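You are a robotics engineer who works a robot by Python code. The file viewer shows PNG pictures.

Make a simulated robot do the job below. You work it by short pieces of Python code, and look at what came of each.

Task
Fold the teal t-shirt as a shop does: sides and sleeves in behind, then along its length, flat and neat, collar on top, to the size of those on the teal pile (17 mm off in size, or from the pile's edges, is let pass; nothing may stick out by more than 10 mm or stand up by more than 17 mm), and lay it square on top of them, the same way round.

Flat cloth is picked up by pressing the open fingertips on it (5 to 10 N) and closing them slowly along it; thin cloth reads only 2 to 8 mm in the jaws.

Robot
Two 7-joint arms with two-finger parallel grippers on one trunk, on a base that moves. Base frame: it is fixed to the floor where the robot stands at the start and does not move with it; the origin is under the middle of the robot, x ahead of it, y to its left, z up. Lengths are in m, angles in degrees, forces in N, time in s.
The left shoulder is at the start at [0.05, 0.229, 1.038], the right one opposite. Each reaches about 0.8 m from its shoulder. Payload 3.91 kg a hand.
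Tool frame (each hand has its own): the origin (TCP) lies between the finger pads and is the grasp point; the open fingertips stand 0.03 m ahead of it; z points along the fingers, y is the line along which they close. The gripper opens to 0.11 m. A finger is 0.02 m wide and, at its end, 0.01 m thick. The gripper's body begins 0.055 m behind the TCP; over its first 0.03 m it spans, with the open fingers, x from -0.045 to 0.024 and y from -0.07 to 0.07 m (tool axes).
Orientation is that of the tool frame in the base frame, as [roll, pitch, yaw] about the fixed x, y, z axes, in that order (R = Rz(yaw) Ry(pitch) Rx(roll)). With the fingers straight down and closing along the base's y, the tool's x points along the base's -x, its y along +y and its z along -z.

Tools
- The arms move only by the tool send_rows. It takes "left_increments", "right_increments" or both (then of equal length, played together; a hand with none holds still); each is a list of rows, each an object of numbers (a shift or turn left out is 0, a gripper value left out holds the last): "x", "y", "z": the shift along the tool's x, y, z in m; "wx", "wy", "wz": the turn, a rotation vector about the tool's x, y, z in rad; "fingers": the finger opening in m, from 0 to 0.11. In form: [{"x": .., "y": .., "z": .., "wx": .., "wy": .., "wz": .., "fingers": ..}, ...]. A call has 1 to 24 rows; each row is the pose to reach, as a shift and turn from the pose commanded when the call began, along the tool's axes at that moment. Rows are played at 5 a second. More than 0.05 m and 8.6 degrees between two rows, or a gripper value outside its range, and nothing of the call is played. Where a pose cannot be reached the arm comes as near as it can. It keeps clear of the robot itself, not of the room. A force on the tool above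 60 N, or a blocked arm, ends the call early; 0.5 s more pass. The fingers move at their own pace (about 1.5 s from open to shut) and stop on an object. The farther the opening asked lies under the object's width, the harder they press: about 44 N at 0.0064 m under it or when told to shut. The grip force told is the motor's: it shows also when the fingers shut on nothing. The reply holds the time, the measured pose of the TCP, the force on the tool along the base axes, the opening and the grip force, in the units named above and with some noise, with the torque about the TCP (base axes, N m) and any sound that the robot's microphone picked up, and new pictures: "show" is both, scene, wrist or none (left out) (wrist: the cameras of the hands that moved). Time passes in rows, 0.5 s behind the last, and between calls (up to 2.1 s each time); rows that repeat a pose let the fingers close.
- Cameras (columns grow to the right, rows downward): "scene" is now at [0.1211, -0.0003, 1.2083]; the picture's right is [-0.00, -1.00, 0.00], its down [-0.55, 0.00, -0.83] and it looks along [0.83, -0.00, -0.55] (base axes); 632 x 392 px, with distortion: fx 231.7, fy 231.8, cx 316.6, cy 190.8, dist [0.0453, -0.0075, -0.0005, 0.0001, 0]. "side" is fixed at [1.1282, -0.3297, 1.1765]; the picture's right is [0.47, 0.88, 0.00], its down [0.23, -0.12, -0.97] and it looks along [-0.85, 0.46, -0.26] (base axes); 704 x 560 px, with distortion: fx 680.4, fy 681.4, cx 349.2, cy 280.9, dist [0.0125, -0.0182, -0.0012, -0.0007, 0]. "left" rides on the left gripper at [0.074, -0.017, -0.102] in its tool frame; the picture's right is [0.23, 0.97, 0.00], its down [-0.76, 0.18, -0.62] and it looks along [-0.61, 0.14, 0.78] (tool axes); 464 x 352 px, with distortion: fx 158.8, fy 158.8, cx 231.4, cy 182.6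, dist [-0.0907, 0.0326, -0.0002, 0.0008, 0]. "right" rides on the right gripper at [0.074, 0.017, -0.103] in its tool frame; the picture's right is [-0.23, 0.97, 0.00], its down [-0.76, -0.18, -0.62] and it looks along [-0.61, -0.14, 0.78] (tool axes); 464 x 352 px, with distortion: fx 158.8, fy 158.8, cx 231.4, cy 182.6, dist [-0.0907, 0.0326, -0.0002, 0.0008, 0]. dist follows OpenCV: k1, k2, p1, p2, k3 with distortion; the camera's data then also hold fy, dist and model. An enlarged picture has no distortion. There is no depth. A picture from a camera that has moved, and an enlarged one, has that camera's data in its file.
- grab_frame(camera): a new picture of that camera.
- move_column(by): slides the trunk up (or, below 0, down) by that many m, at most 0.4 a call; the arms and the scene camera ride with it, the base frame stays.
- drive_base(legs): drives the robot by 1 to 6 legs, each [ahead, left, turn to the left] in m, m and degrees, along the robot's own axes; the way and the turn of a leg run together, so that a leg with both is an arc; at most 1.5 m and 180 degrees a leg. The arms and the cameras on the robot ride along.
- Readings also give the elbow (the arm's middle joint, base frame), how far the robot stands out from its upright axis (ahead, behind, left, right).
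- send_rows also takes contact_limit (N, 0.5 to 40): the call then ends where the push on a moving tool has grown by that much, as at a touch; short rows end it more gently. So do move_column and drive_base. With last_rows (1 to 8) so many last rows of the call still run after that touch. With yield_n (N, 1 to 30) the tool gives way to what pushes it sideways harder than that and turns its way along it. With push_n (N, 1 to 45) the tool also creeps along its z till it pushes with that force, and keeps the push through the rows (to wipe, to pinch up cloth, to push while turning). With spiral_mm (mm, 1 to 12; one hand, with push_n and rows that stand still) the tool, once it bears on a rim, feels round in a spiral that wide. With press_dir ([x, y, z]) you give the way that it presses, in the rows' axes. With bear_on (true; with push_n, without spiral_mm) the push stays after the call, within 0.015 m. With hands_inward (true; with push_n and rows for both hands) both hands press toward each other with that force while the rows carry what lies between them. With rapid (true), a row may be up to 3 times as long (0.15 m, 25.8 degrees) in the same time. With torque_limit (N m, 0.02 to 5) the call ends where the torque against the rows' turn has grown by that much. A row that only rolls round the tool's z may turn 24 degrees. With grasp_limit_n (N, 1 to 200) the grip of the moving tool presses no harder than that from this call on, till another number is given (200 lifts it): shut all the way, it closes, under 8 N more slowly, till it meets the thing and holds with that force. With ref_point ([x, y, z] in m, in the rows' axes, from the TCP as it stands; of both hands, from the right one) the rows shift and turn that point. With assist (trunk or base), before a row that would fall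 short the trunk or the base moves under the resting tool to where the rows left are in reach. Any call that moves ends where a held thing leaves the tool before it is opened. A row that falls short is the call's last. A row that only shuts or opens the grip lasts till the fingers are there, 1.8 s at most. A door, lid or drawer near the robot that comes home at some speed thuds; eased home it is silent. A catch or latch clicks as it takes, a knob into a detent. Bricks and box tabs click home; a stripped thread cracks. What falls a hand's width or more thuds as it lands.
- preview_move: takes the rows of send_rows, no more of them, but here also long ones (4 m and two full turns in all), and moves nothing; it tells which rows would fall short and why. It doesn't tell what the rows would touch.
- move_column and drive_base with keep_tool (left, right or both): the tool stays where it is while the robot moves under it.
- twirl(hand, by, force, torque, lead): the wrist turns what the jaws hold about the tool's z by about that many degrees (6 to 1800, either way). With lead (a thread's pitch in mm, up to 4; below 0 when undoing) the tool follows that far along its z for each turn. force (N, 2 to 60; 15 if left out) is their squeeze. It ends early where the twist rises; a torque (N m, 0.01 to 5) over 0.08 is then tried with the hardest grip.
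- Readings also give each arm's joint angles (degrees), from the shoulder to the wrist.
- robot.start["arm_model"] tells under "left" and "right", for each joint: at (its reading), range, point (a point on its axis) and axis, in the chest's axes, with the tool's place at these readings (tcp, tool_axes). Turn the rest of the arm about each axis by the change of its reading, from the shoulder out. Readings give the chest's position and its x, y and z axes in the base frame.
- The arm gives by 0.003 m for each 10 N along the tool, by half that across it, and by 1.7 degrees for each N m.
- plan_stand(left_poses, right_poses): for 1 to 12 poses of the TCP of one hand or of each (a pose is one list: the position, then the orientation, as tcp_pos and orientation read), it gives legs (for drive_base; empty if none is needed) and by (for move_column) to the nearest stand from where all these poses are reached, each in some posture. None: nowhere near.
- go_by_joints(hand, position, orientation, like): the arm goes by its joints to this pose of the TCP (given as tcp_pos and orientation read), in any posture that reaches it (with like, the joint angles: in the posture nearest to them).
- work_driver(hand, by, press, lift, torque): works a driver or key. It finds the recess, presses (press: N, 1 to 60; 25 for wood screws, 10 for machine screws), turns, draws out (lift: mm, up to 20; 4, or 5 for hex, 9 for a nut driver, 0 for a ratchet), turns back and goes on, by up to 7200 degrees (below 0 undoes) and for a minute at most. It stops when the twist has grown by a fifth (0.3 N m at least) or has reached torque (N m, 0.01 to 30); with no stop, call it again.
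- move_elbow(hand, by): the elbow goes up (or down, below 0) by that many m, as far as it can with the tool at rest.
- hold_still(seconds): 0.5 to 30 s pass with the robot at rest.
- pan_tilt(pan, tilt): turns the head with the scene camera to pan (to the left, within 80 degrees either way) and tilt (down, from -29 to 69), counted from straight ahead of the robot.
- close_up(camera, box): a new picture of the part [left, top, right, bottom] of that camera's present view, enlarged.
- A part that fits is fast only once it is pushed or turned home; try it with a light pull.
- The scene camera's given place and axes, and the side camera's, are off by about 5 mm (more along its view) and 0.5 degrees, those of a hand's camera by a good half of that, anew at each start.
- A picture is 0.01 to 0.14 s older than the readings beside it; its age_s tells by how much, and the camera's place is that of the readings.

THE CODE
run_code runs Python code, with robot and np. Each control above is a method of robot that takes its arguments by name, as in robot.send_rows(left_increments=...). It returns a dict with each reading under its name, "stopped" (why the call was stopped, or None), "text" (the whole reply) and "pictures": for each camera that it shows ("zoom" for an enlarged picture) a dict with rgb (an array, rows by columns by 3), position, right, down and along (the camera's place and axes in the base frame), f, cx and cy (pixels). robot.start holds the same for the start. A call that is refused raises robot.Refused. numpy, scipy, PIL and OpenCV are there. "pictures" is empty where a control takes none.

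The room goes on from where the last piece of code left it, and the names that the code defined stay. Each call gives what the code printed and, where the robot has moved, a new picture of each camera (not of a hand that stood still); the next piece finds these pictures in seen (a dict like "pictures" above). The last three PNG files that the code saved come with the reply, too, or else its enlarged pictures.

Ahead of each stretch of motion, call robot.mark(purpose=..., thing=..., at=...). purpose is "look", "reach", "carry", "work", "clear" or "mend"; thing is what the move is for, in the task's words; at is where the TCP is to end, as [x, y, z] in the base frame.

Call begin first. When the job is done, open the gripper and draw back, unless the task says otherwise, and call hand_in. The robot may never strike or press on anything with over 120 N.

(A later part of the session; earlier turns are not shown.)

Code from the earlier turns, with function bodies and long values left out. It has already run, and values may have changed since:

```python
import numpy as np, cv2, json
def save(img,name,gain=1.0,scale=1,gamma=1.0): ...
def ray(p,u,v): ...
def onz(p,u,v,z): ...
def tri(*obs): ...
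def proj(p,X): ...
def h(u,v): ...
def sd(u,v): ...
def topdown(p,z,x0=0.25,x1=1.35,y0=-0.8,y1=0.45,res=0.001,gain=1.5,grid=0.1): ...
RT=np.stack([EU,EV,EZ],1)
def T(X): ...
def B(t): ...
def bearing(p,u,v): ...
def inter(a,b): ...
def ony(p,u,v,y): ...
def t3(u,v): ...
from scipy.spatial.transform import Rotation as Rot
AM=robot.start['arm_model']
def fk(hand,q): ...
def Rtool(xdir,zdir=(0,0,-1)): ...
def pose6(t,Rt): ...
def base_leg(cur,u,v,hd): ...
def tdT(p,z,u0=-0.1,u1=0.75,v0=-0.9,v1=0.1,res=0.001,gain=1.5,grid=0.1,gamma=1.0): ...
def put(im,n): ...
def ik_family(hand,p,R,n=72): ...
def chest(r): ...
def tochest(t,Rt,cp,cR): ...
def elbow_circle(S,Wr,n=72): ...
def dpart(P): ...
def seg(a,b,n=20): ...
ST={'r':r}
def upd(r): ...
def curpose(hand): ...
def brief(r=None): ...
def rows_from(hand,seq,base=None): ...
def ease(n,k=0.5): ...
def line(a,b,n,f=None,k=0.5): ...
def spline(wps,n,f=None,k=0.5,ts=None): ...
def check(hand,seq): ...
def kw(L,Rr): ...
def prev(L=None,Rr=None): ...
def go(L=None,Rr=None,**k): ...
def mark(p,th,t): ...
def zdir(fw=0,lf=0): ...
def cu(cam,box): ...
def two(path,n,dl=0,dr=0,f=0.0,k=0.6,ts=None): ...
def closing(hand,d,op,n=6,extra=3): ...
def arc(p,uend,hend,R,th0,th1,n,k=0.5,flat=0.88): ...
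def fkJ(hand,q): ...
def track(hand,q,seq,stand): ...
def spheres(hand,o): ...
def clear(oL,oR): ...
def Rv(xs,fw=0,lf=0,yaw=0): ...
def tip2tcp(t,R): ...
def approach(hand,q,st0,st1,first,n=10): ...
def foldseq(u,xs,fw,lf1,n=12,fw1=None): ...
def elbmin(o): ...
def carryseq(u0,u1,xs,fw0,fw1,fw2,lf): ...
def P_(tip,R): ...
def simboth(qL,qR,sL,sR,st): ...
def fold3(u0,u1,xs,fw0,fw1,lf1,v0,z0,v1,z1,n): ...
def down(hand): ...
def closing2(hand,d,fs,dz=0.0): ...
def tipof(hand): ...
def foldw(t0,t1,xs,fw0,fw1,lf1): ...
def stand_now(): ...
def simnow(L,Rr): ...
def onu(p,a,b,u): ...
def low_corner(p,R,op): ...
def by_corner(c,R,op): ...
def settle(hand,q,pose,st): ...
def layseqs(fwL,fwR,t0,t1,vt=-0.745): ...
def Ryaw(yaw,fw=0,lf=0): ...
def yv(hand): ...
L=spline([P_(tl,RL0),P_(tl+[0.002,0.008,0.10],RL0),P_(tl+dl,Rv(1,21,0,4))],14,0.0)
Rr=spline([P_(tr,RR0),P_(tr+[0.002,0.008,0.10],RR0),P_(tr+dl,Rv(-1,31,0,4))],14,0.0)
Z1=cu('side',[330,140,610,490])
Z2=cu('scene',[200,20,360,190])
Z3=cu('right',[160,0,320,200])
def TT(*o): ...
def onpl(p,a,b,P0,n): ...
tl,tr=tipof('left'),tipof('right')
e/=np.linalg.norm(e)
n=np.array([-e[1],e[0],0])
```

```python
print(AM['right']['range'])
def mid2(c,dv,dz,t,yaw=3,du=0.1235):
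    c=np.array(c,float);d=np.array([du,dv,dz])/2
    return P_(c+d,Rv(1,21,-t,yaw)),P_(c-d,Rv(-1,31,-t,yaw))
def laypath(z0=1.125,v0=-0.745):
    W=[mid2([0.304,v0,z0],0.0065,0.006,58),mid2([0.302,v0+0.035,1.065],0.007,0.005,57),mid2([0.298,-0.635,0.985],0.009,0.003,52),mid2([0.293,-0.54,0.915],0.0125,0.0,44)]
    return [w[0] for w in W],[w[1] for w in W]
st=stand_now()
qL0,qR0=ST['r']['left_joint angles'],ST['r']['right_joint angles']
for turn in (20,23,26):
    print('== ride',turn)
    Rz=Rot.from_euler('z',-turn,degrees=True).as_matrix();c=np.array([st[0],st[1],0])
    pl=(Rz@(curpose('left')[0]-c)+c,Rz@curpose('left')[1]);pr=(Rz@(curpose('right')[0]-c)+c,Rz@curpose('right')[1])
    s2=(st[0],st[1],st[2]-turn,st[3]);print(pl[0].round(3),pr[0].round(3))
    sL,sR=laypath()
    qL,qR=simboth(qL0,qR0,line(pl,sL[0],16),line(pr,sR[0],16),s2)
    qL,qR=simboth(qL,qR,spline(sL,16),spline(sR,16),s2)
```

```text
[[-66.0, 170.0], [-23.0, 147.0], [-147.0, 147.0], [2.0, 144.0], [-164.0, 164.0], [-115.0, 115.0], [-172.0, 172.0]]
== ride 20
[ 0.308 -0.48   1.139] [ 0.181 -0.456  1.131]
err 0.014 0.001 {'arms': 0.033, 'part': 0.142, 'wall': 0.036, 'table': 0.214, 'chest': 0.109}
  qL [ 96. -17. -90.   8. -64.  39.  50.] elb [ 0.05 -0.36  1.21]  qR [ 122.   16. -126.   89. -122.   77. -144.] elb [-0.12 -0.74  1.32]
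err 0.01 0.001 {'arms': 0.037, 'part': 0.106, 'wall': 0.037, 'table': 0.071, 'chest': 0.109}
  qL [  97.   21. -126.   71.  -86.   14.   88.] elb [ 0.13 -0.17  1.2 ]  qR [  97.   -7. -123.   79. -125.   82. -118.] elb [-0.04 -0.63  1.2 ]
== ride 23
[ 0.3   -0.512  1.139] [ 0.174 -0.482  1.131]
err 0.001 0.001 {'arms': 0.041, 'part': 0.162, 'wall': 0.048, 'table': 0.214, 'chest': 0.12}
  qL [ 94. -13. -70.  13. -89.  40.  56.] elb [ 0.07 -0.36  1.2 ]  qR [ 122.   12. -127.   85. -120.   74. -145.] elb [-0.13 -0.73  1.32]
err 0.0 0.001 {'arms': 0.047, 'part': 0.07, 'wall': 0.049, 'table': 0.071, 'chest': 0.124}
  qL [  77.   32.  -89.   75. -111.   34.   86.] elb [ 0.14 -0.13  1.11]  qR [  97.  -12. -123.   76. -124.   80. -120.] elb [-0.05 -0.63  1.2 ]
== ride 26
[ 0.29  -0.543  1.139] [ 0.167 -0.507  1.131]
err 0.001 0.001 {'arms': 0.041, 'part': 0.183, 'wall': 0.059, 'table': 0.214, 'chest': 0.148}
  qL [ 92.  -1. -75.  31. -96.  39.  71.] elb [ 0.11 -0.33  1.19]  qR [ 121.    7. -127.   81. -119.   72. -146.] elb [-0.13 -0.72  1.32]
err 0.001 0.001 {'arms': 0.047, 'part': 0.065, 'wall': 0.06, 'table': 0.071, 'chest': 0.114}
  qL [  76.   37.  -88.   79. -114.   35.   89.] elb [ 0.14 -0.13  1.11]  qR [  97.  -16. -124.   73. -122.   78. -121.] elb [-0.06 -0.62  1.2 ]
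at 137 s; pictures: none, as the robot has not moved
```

```python
c=(tipof('left')+tipof('right'))/2
a,b=mid2(c+[0.006,-0.02,0.03],0.021,0.006,12,yaw=7,du=0.1222)
L=line(curpose('left'),a,5,0.0);Rr=line(curpose('right'),b,5,0.0)
qL,qR=simnow(L,Rr);prev(L,Rr)
mark('carry','folded teal t-shirt',mid2([0.304,-0.745,1.125],0.0065,0.006,58)[0][0])
r=go(L,Rr)
if r['stopped'] is None:
    r=upd(robot.drive_base(legs=[[0,0,-26]]));brief(r)
print(tipof('left'),tipof('right'))
```

```text
err 0.0 0.0 {'arms': 0.04, 'part': 0.055, 'wall': 0.205, 'table': 0.301, 'chest': 0.14}
  qL [105.  17. -84.  62. -92.  84.  56.] elb [ 0.04 -0.05  1.26]  qR [ 127.   -1. -108.   82.  -84.   79. -111.] elb [-0.01 -0.56  1.36]
[(np.float64(0.0084), np.float64(3.3)), (np.float64(0.0086), np.float64(3.2))] every row is in reach
t 138.0 stopped None base [-0.307 -0.35 ] -1.1 chest z 1.1741 out [0.67, 0.3, 0.37, 0.3]
  left [ 0.3203 -0.2766  1.1688] z [ 0.38 -0.15 -0.91] x [0.92 0.19 0.35] F [-1.1  0.   0.2] gap 0.0078 8.7 elb [ 0.038 -0.049  1.256] [105.3, 17.6, -83.9, 62.2, -92.1, 84.2, 55.8]
  right [ 0.1938 -0.2987  1.16  ] z [ 0.53 -0.12 -0.84] x [-0.84 -0.21 -0.5 ] F [ 0.9 -0.8 -1. ] gap 0.0044 43.7 elb [-0.009 -0.556  1.355] [127.0, -1.1, -107.3, 81.8, -83.4, 79.8, -111.7]
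  > left joints allow a turn about the tool's z of: [220.0, -110.0]
  > right joints allow a turn about the tool's z of: [110.0, -60.0]
t 140.0 stopped None base [-0.312 -0.346] -26.8 chest z 1.1742 out [0.67, 0.3, 0.37, 0.3]
  left [ 0.288  -0.5587  1.169 ] z [ 0.28 -0.3  -0.91] x [ 0.91 -0.23  0.35] F [-0.8  0.5  0.4] gap 0.0075 8.7 elb [ 0.134 -0.232  1.256] [105.3, 17.6, -83.9, 62.2, -92.2, 84.1, 55.8]
  right [ 0.1643 -0.5233  1.1601] z [ 0.43 -0.34 -0.84] x [-0.85  0.17 -0.5 ] F [ 0.5 -1.3 -0.9] gap 0.0044 44.3 elb [-0.131 -0.667  1.356] [127.1, -1.0, -107.3, 82.3, -83.9, 79.5, -111.5]
[ 0.29629412 -0.56777825  1.14165594] [ 0.17720334 -0.53345415  1.1349785 ]
at 140 s; pictures: scene, right, left, side
```

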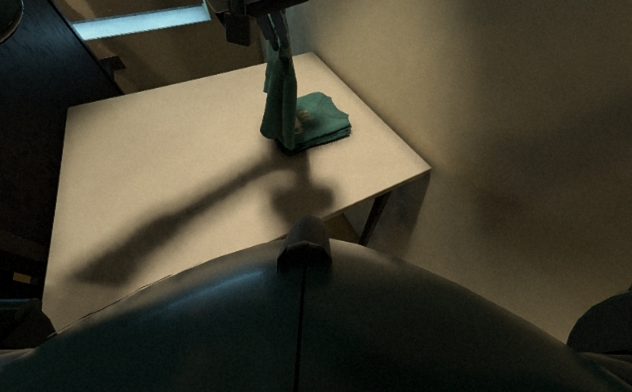

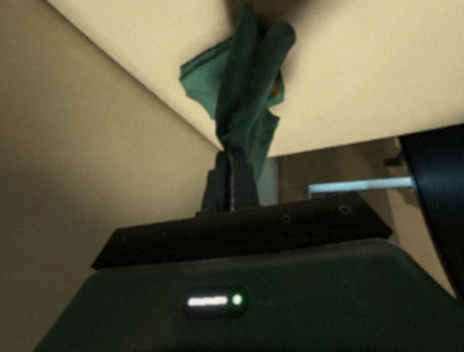

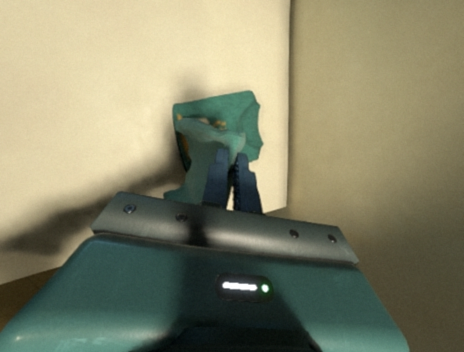

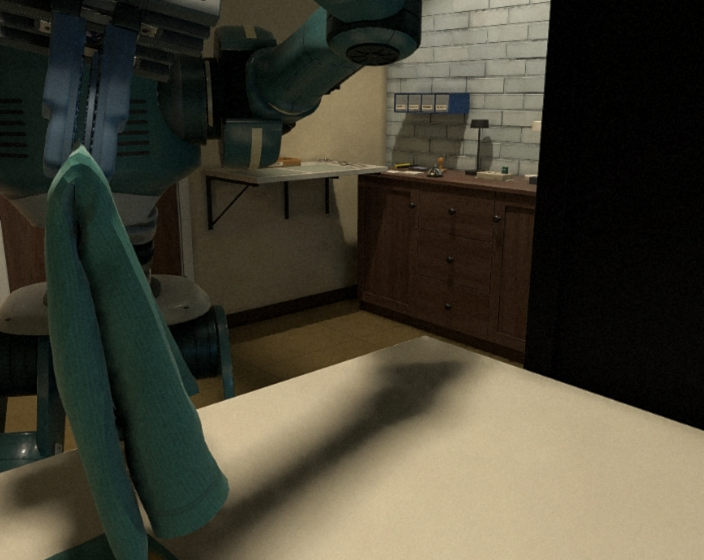

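```python
Pd=robot.grab_frame(camera='side')['pictures']['side']
Ps=robot.grab_frame(camera='scene')['pictures']['scene']
Pl=robot.grab_frame(camera='left')['pictures']['left']
Zs=cu('scene',[240,40,440,180]);Zl=cu('left',[150,70,310,200])
save(Pd['rgb'],'a.png',gain=1.5)
put(np.hstack([tdT(Zs,0.88,0.1,0.5,-0.87,-0.45,0.0007,1.6,0.05),tdT(Zl,0.88,0.1,0.5,-0.87,-0.45,0.0007,1.2,0.05)]),'b.png')
put(tdT(Ps,0.85,-0.1,0.8,-0.95,0.1,0.0012,1.6,0.1),'c.png')
```

```text
at 142 s; pictures: a.png, b.png, c.png
```

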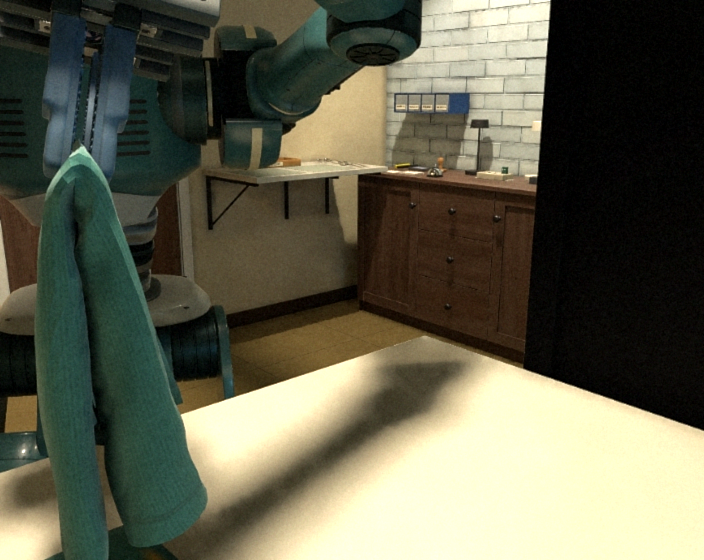

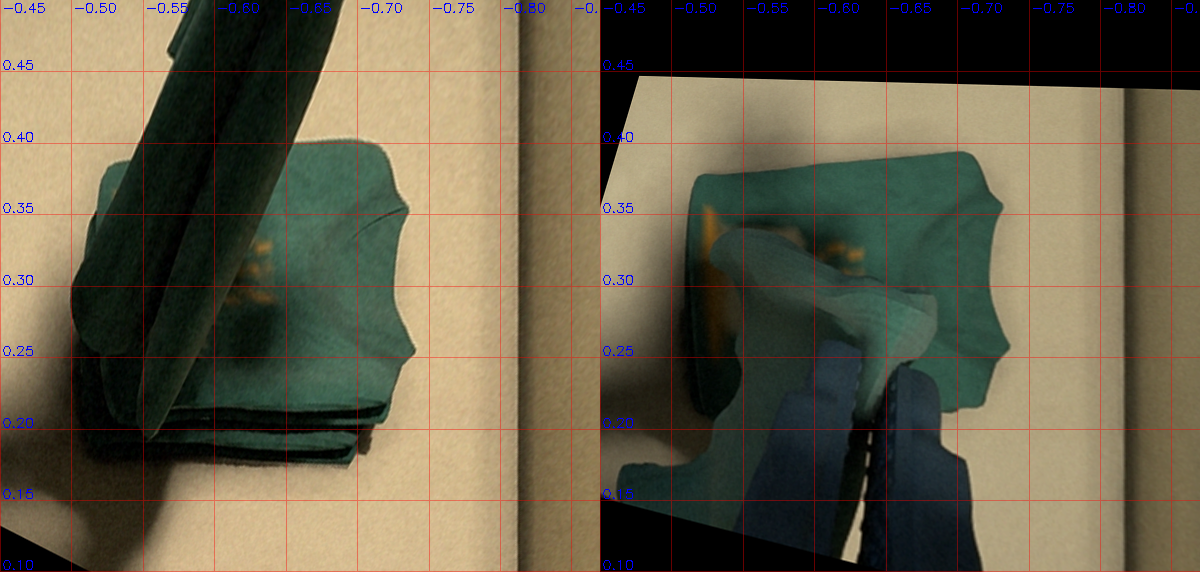

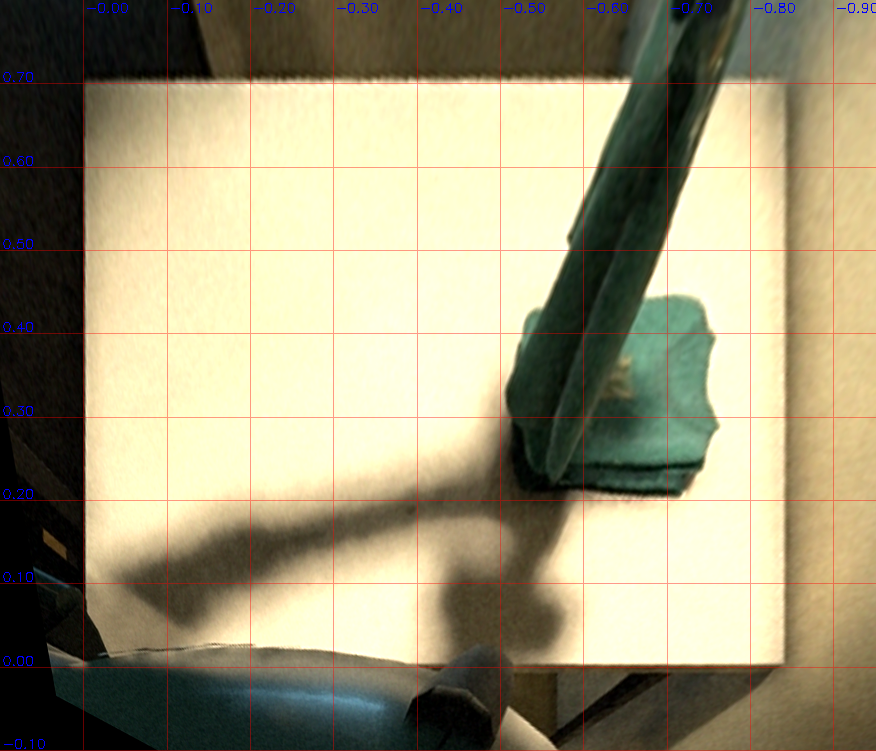

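```python
a,b=mid2([0.305,-0.742,1.122],0.0065,0.006,56,du=0.1238)
L=line(curpose('left'),a,14,0.0,k=0.8);Rr=line(curpose('right'),b,14,0.0,k=0.8)
qL,qR=simnow(L,Rr);prev(L,Rr)
sL,sR=laypath()
_=simboth(qL,qR,spline(sL,16),spline(sR,16),stand_now())
```

```text
err 0.001 0.001 {'arms': 0.043, 'part': 0.172, 'wall': 0.06, 'table': 0.214, 'chest': 0.14}
  qL [ 93.  -2. -75.  29. -96.  41.  69.] elb [ 0.1  -0.33  1.19]  qR [ 121.    7. -127.   81. -117.   71. -146.] elb [-0.13 -0.72  1.33]
[(np.float64(0.0179), np.float64(5.0)), (np.float64(0.022), np.float64(5.0))] every row is in reach
err 0.001 0.001 {'arms': 0.047, 'part': 0.065, 'wall': 0.061, 'table': 0.071, 'chest': 0.114}
  qL [  76.   37.  -89.   79. -114.   35.   89.] elb [ 0.14 -0.13  1.11]  qR [  97.  -16. -124.   72. -123.   78. -122.] elb [-0.06 -0.62  1.2 ]
at 142 s; pictures: scene, side
```

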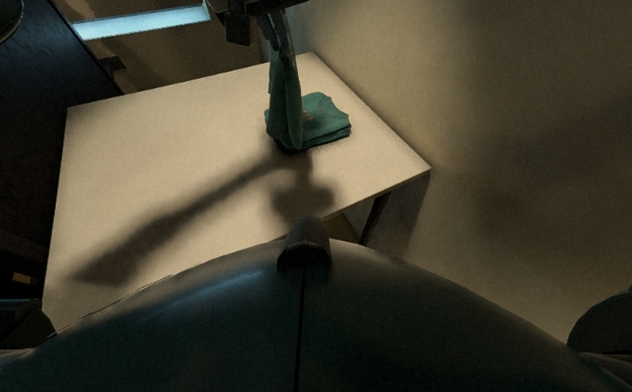

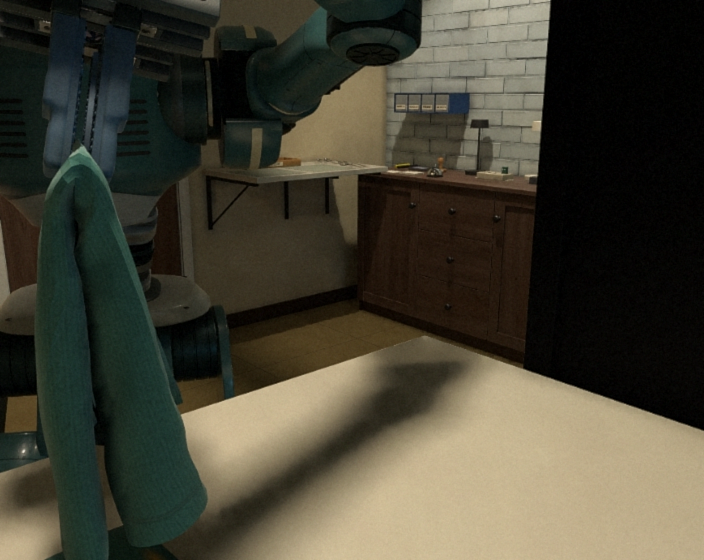

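```python
r=go(L,Rr)
print(tipof('left'),tipof('right'))
Zs=cu('scene',[250,10,450,190]);Zr=cu('right',[160,0,400,240]);Zl=cu('left',[60,40,320,260])
save(Zs['rgb'],'a.png',gain=2);save(Zr['rgb'],'b.png',gain=1.6,scale=2);save(Zl['rgb'],'c.png',gain=1.2,scale=2)
```

```text
t 145.0 stopped None base [-0.312 -0.346] -26.8 chest z 1.1742 out [0.78, 0.3, 0.3, 0.31]
  left [ 0.3552 -0.7162  1.1401] z [ 0.4  -0.76 -0.52] x [0.92 0.35 0.2 ] F [0.2 0.6 0.7] gap 0.0073 6.8 elb [ 0.104 -0.333  1.193] [92.6, -1.8, -74.9, 29.5, -96.1, 41.0, 69.6]
  right [ 0.2267 -0.7253  1.1334] z [ 0.55 -0.68 -0.48] x [-0.83 -0.47 -0.29] F [-1.3 -1.2 -1.1] gap 0.0039 43.8 elb [-0.135 -0.706  1.335] [123.7, 5.0, -130.8, 80.7, -113.9, 68.3, -144.3]
  > left joints allow a turn about the tool's z of: [240.0, -100.0]
  > right joints allow a turn about the tool's z of: [160.0, -30.0]
[ 0.36719571 -0.73890561  1.12452713] [ 0.24325979 -0.7458604   1.11906864]
at 145 s; pictures: scene, right, left, side, a.png, b.png, c.png
```

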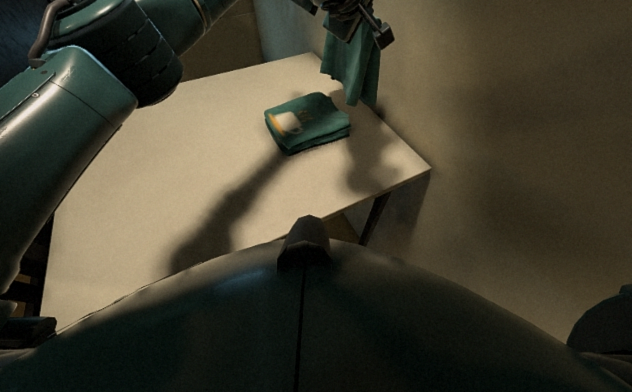

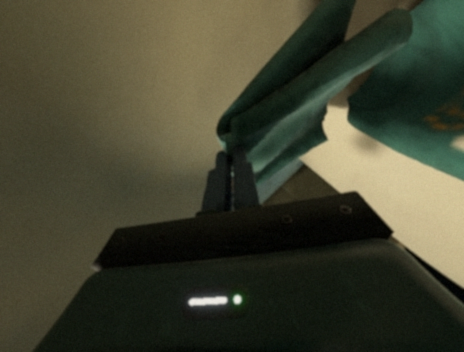

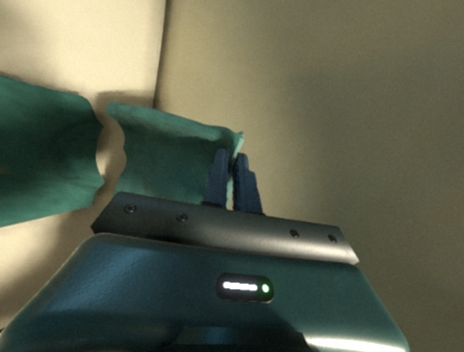

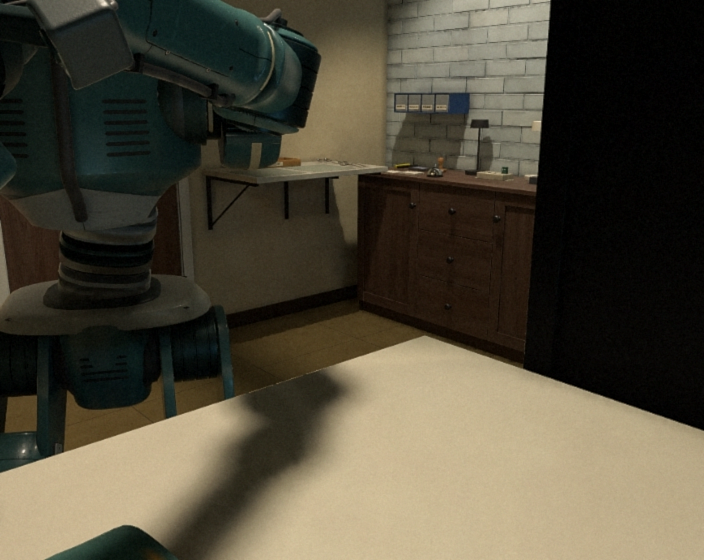

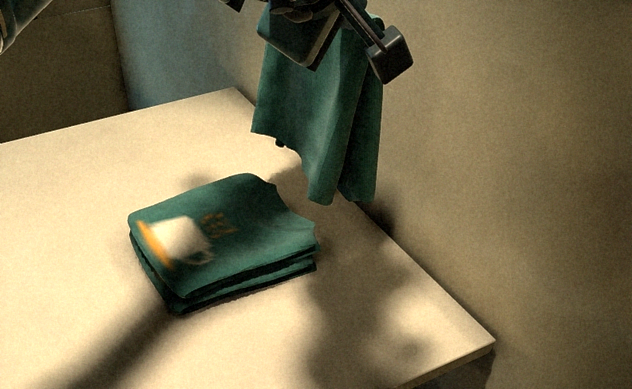

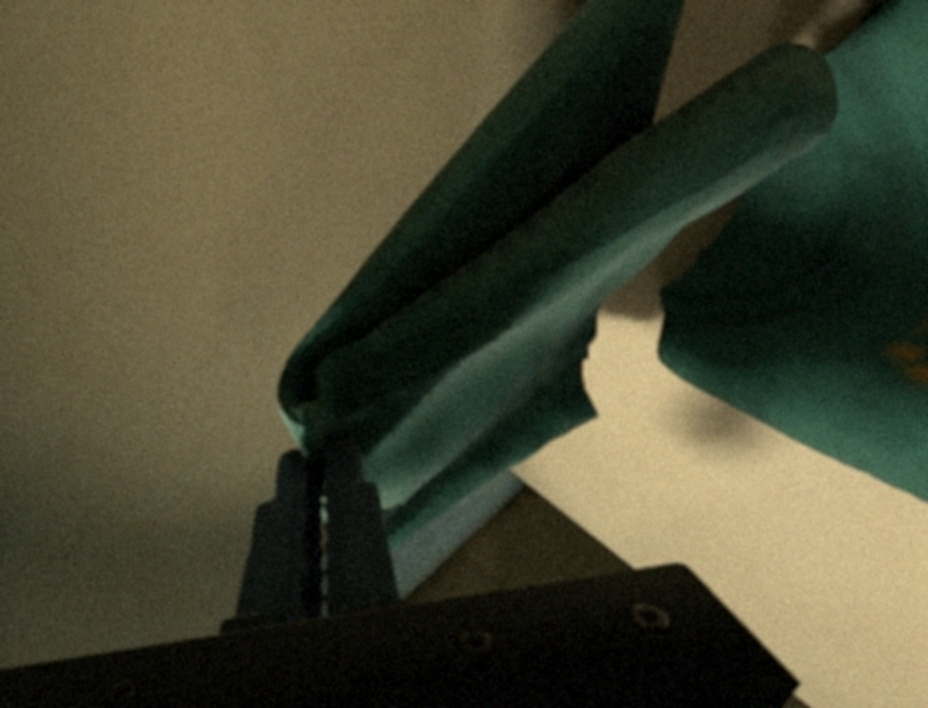

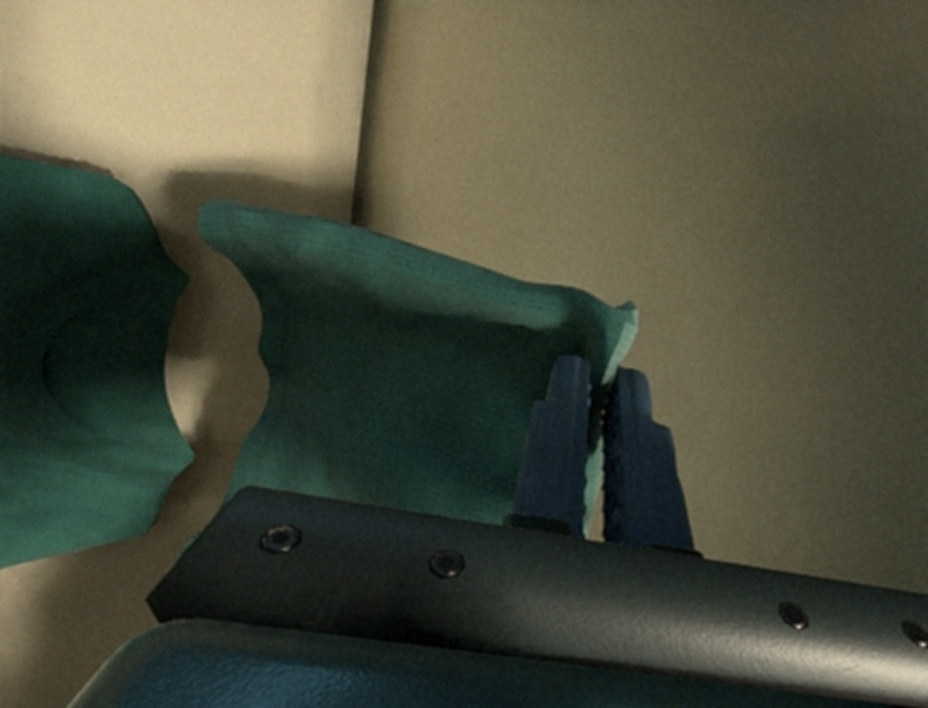

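```python
Zs=cu('scene',[290,20,420,130]);Pr=robot.grab_frame(camera='right')['pictures']['right'];Zl=cu('left',[60,40,320,260]);Zr=cu('right',[224,0,464,200])
save(Zs['rgb'],'a.png',gain=2.2,scale=2);save(Zr['rgb'],'b.png',gain=1.8,scale=2);save(Zl['rgb'],'c.png',gain=1.4,scale=2)
```

```text
at 146 s; pictures: a.png, b.png, c.png
```

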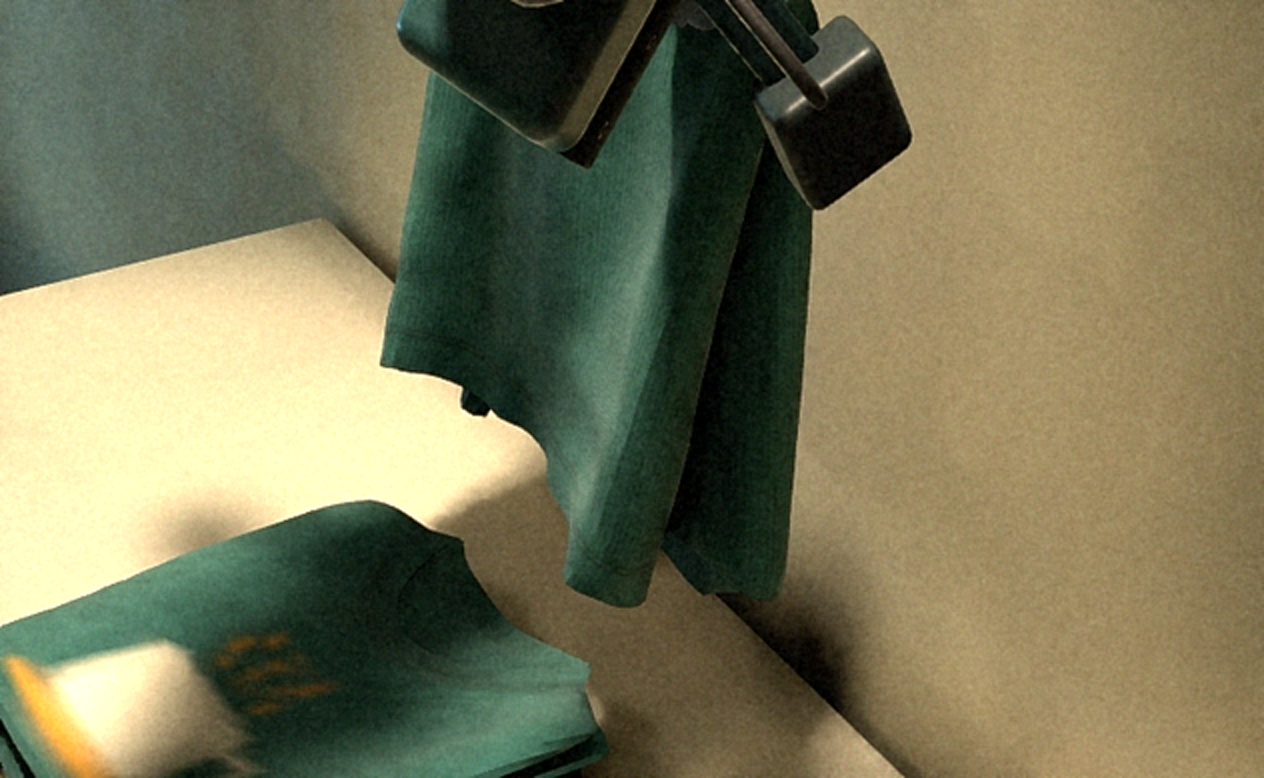

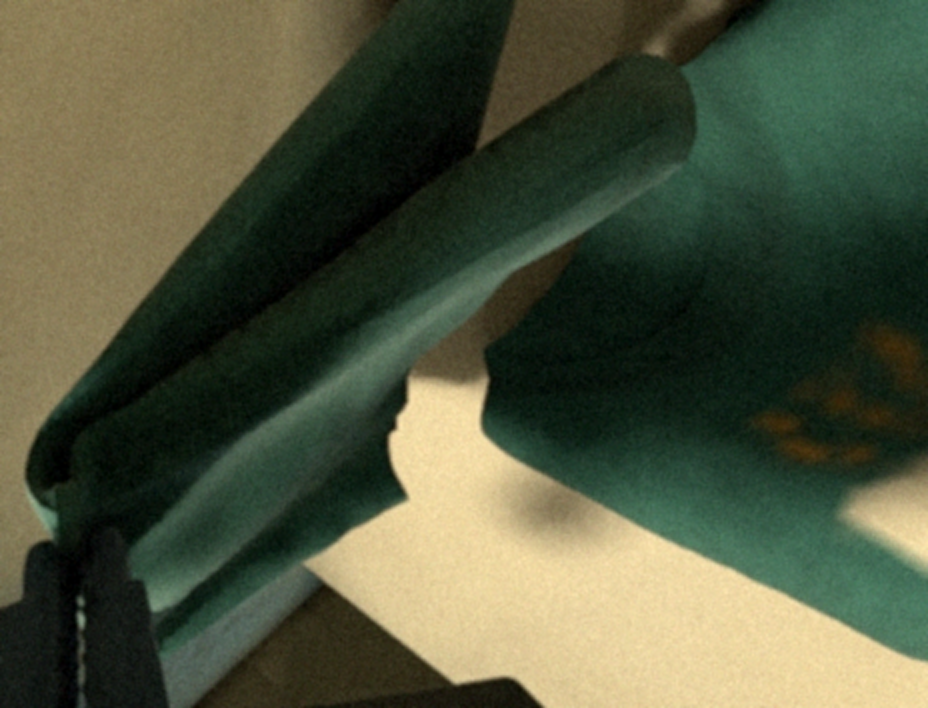

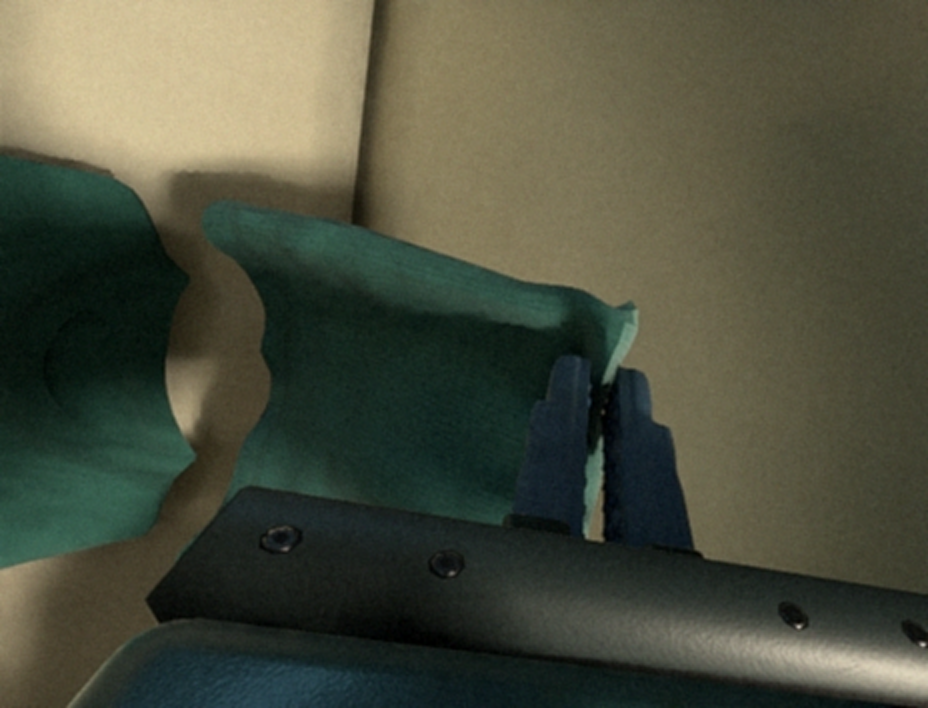

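```python
print('far hem',TT((Zs,382/2,365/2),(Zr,407/2,497/2),(Zl,204/2,222/2)))
print('near hem',TT((Zs,632/2,604/2),(Zr,648/2,56/2)))
print('near hem2',TT((Zs,568/2,582/2),(Zr,688/2,155/2)))
print('far tip',onu(Zs,478/2,414/2,0.355).round(4),'near tip',onu(Zs,706/2,593/2,0.255).round(4),'near sh',onu(Zs,778/2,597/2,0.222).round(4))
print('pile far tip',TT((Zs,461/2,539/2),(Zr,486/2,352/2),(Zl,188/2,278/2)))
print('pile near tip',TT((Zs,588/2,663/2),(Zl,194/2,457/2)))
```

```text
far hem (array([ 0.3872, -0.715 ,  0.9397]), array([0.0052, 0.0057, 0.001 ]))
near hem (array([ 0.2121, -0.729 ,  0.9372]), array([0.0035, 0.0035]))
near hem2 (array([ 0.2206, -0.7059,  0.9476]), array([0.0038, 0.0038]))
far tip [ 0.355  -0.7419  0.9342] near tip [ 0.255  -0.7943  0.8958] near sh [ 0.222  -0.8024  0.9119]
pile far tip (array([ 0.3578, -0.7389,  0.8707]), array([0.005 , 0.006 , 0.0019]))
pile near tip (array([ 0.2593, -0.7426,  0.8763]), array([0.0008, 0.0008]))
at 146 s; pictures: none, as the robot has not moved
```

```python
def layW(t1,vend=-0.548):
    pts=[(-0.755,1.087,59),(-0.749,1.066,60),(-0.715,1.046,60),(-0.665,1.016,59),(-0.615,0.977,(59+t1)/2),(-0.570,0.937,t1+1),(vend,0.918,t1)]
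    W=[]
    for v,z,t in pts:
        s=np.clip((1.087-z)/(1.087-0.918),0,1)
        W.append(mid2([0.305-0.012*(v+0.745)/0.22,v,z],0.0065+0.0055*s,0.006-0.004*s,t,du=0.1238-0.0005*s))
    return [curpose('left')]+[w[0] for w in W],[curpose('right')]+[w[1] for w in W]
for t1 in (46,52,58):
    print(t1)
    WL,WR=layW(t1)
    ts=np.r_[0,np.cumsum(np.linalg.norm(np.diff([w[0] for w in WL],axis=0),axis=1))]
    L=spline(WL,24,0.0,k=0.4,ts=ts);Rr=spline(WR,24,0.0,k=0.4,ts=ts)
    qL,qR=simnow(L,Rr)
    L2=line(L[-1][:2],(L[-1][0]+[0,0.07,0.005],L[-1][1]),6);R2=line(Rr[-1][:2],(Rr[-1][0]+[0,0.07,0.005],Rr[-1][1]),6)
    _=simboth(qL,qR,L2,R2,stand_now())
    prev(L,Rr)
```

```text
46
err 0.001 0.0 {'arms': 0.047, 'part': 0.069, 'wall': 0.059, 'table': 0.07, 'chest': 0.114}
  qL [  75.   37.  -87.   78. -114.   33.   89.] elb [ 0.14 -0.13  1.11]  qR [  98.  -16. -125.   72. -123.   78. -122.] elb [-0.06 -0.62  1.2 ]
err 0.0 0.0 {'arms': 0.048, 'part': 0.008, 'wall': 0.166, 'table': 0.071, 'chest': 0.098}
  qL [  75.   49.  -87.   87. -110.   32.   84.] elb [ 0.13 -0.07  1.12]  qR [  86.  -21. -110.   63. -136.   91. -130.] elb [-0.06 -0.59  1.15]
[(np.float64(0.0157), np.float64(1.7)), (np.float64(0.0155), np.float64(1.7))] every row is in reach
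52
err 0.001 0.0 {'arms': 0.047, 'part': 0.057, 'wall': 0.059, 'table': 0.06, 'chest': 0.106}
  qL [  72.   39.  -86.   79. -115.   27.   90.] elb [ 0.14 -0.12  1.1 ]  qR [  96.  -19. -128.   70. -124.   82. -123.] elb [-0.06 -0.6   1.19]
err 0.0 0.0 {'arms': 0.048, 'part': -0.0, 'wall': 0.181, 'table': 0.06, 'chest': 0.089}
  qL [  72.   50.  -86.   88. -108.   25.   83.] elb [ 0.13 -0.06  1.11]  qR [  75.  -22. -100.   60. -156.   98. -140.] elb [-0.06 -0.58  1.1 ]
[(np.float64(0.0159), np.float64(0.9)), (np.float64(0.0157), np.float64(0.9))] every row is in reach
58
err 0.001 0.0 {'arms': 0.047, 'part': 0.049, 'wall': 0.059, 'table': 0.049, 'chest': 0.101}
  qL [  69.   40.  -84.   79. -115.   20.   90.] elb [ 0.13 -0.11  1.09]  qR [  94.  -21. -129.   67. -127.   86. -125.] elb [-0.06 -0.59  1.18]
err 0.0 0.016 {'arms': 0.048, 'part': -0.006, 'wall': 0.189, 'table': 0.049, 'chest': 0.092}
  qL [  70.   52.  -87.   87. -105.   17.   81.] elb [ 0.12 -0.05  1.1 ]  qR [  78.  -22. -108.   62. -151.  100. -137.] elb [-0.06 -0.58  1.11]
[(np.float64(0.016), np.float64(0.8)), (np.float64(0.0158), np.float64(0.8))] every row is in reach
at 146 s; pictures: scene, side
```

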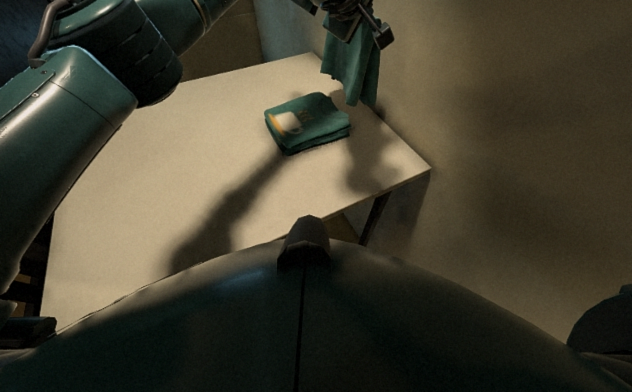

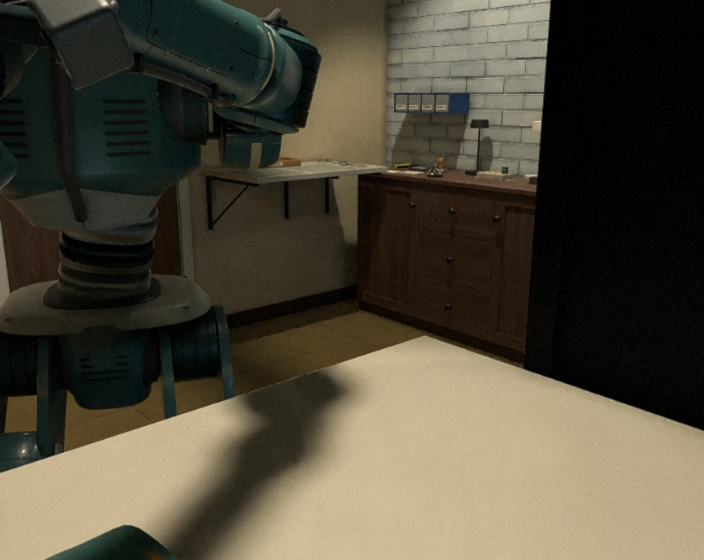

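```python
WL,WR=layW(50)
WLa,WRa=WL[:6],WR[:6]
ts=np.r_[0,np.cumsum(np.linalg.norm(np.diff([w[0] for w in WLa],axis=0),axis=1))]
L=spline(WLa,20,0.0,k=0.4,ts=ts);Rr=spline(WRa,20,0.0,k=0.4,ts=ts)
mark('carry','folded teal t-shirt',WL[-1][0])
r=go(L,Rr)
print(tipof('left'),tipof('right'))
Zs=cu('scene',[240,50,410,170]);Zr=cu('right',[160,0,400,240]);Zl=cu('left',[60,40,320,260])
save(Zs['rgb'],'a.png',gain=2.2,scale=2);save(Zr['rgb'],'b.png',gain=1.8,scale=2);save(Zl['rgb'],'c.png',gain=1.3,scale=2)
```

```text
t 150.1 stopped None base [-0.312 -0.346] -26.8 chest z 1.1743 out [0.72, 0.3, 0.43, 0.3]
  left [ 0.3474 -0.5868  0.9951] z [ 0.4  -0.74 -0.54] x [0.92 0.34 0.2 ] F [0.  0.2 0.6] gap 0.0073 6.9 elb [ 0.147 -0.173  1.114] [77.1, 28.9, -82.4, 71.6, -113.1, 31.4, 90.3]
  right [ 0.2198 -0.5994  0.9909] z [ 0.55 -0.67 -0.5 ] x [-0.84 -0.46 -0.3 ] F [-1.3 -1.3 -1. ] gap 0.0039 44.0 elb [-0.072 -0.658  1.229] [102.5, -7.9, -123.2, 77.7, -127.1, 82.9, -129.3]
  > left joints allow a turn about the tool's z of: [360.0, -130.0]
  > right joints allow a turn about the tool's z of: [160.0, -50.0]
[ 0.35928679 -0.60899191  0.97880643] [ 0.23625939 -0.61951537  0.97588343]
at 150 s; pictures: scene, right, left, side, a.png, b.png, c.png
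```

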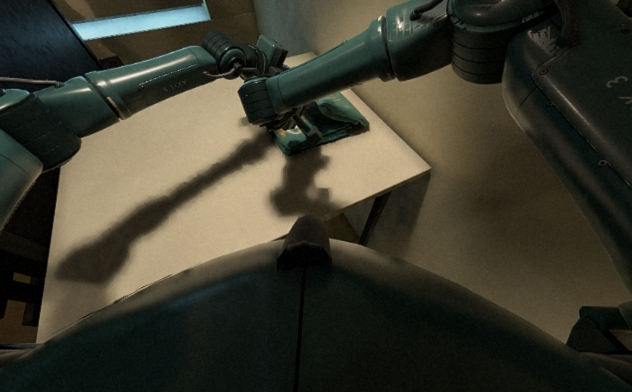

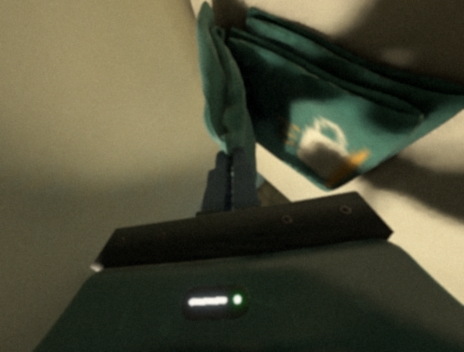

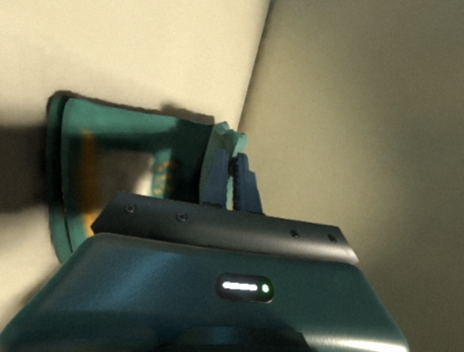

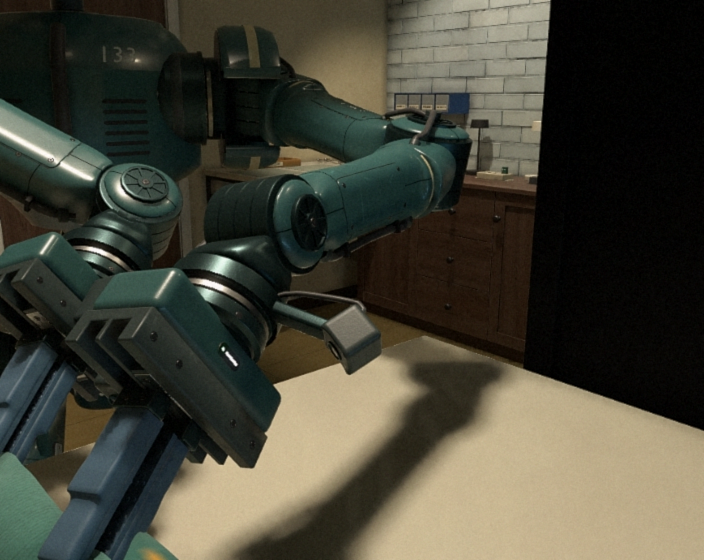

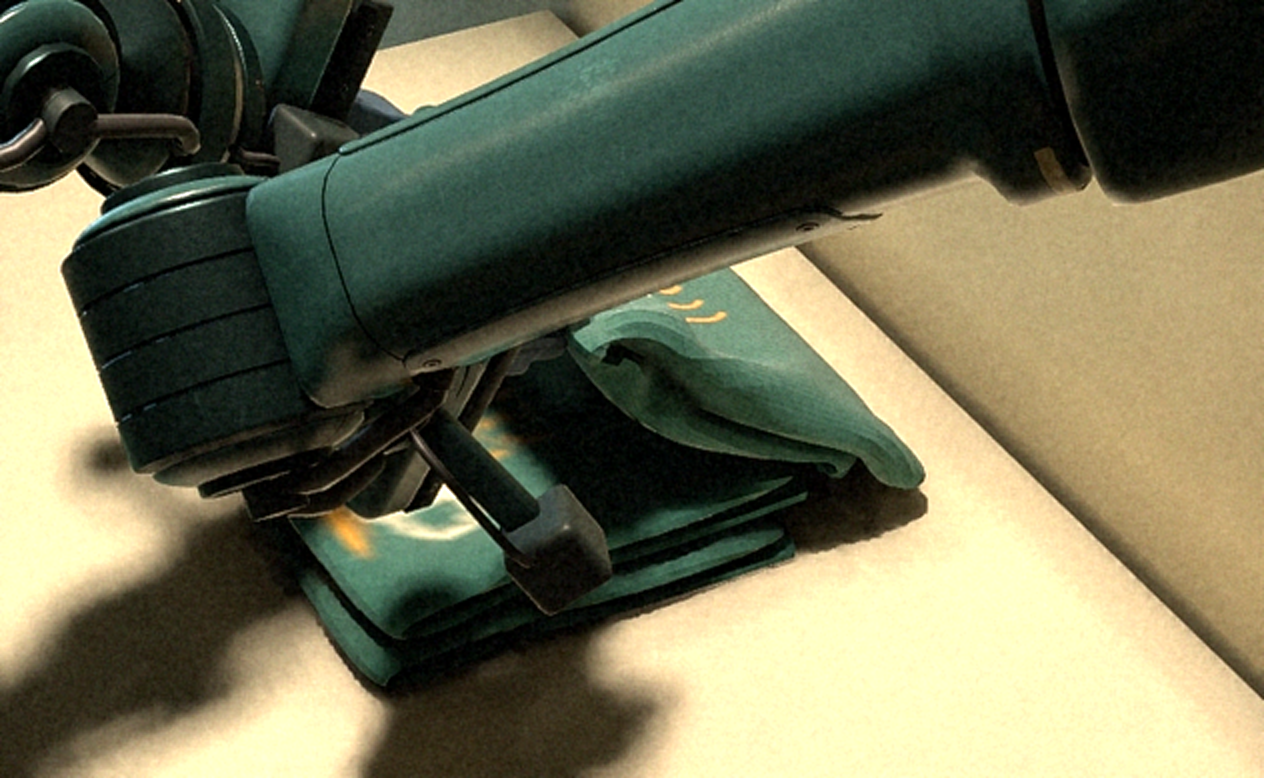

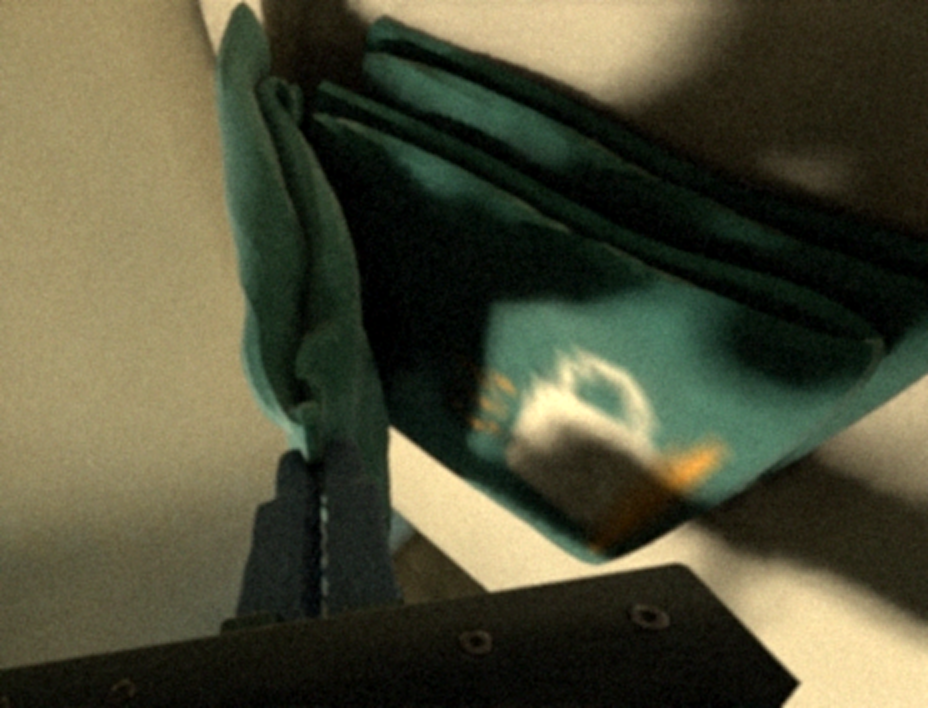

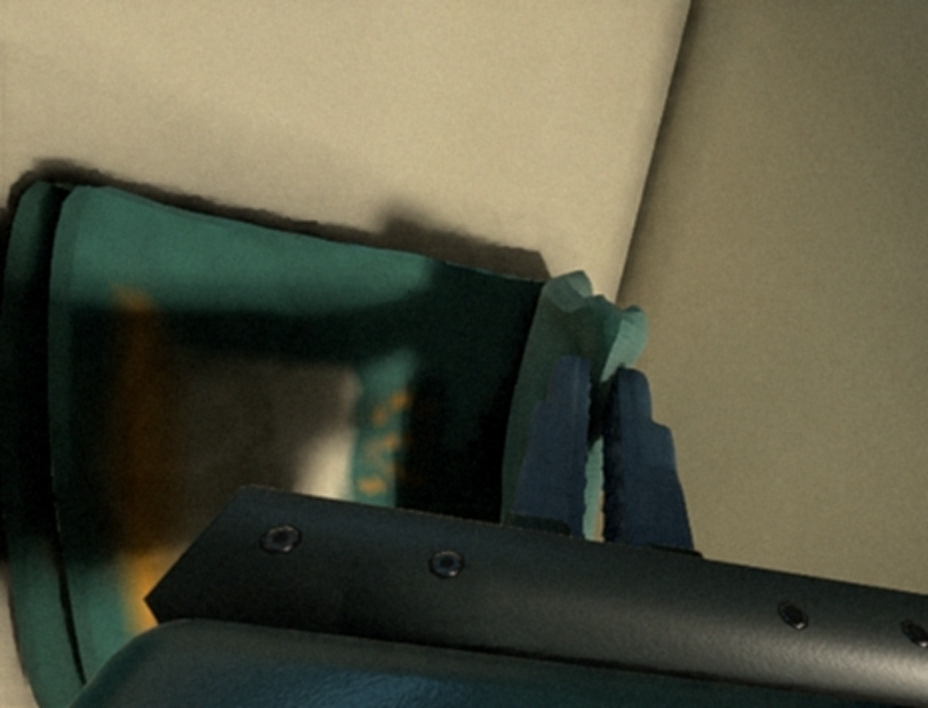

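```python
Zs2=cu('scene',[325,105,385,145]);Zr2=cu('right',[185,0,265,70])
save(Zs2['rgb'],'a.png',gain=2.6,scale=2,gamma=0.8);save(Zr2['rgb'],'b.png',gain=2.2,scale=2,gamma=0.8)
print('hem corner',TT((Zs,850/2,465/2),(Zr,280/2,85/2)))
print('shoulder',TT((Zs,921/2,482/2),(Zr,243/2,4/2)))
print('pile shoulder',TT((Zs,790/2,479/2),(Zr,314/2,116/2)))
print('pile hem',TT((Zs,807/2,494/2),(Zr,322/2,85/2)))
```

```text
hem corner (array([ 0.2125, -0.7467,  0.8776]), array([0.0022, 0.0022]))
shoulder (array([ 0.1993, -0.7769,  0.8671]), array([0.0019, 0.0019]))
pile shoulder (array([ 0.2053, -0.7099,  0.8899]), array([0.0014, 0.0014]))
pile hem (array([ 0.2055, -0.7202,  0.8772]), array([0.002, 0.002]))
at 151 s; pictures: a.png, b.png
```

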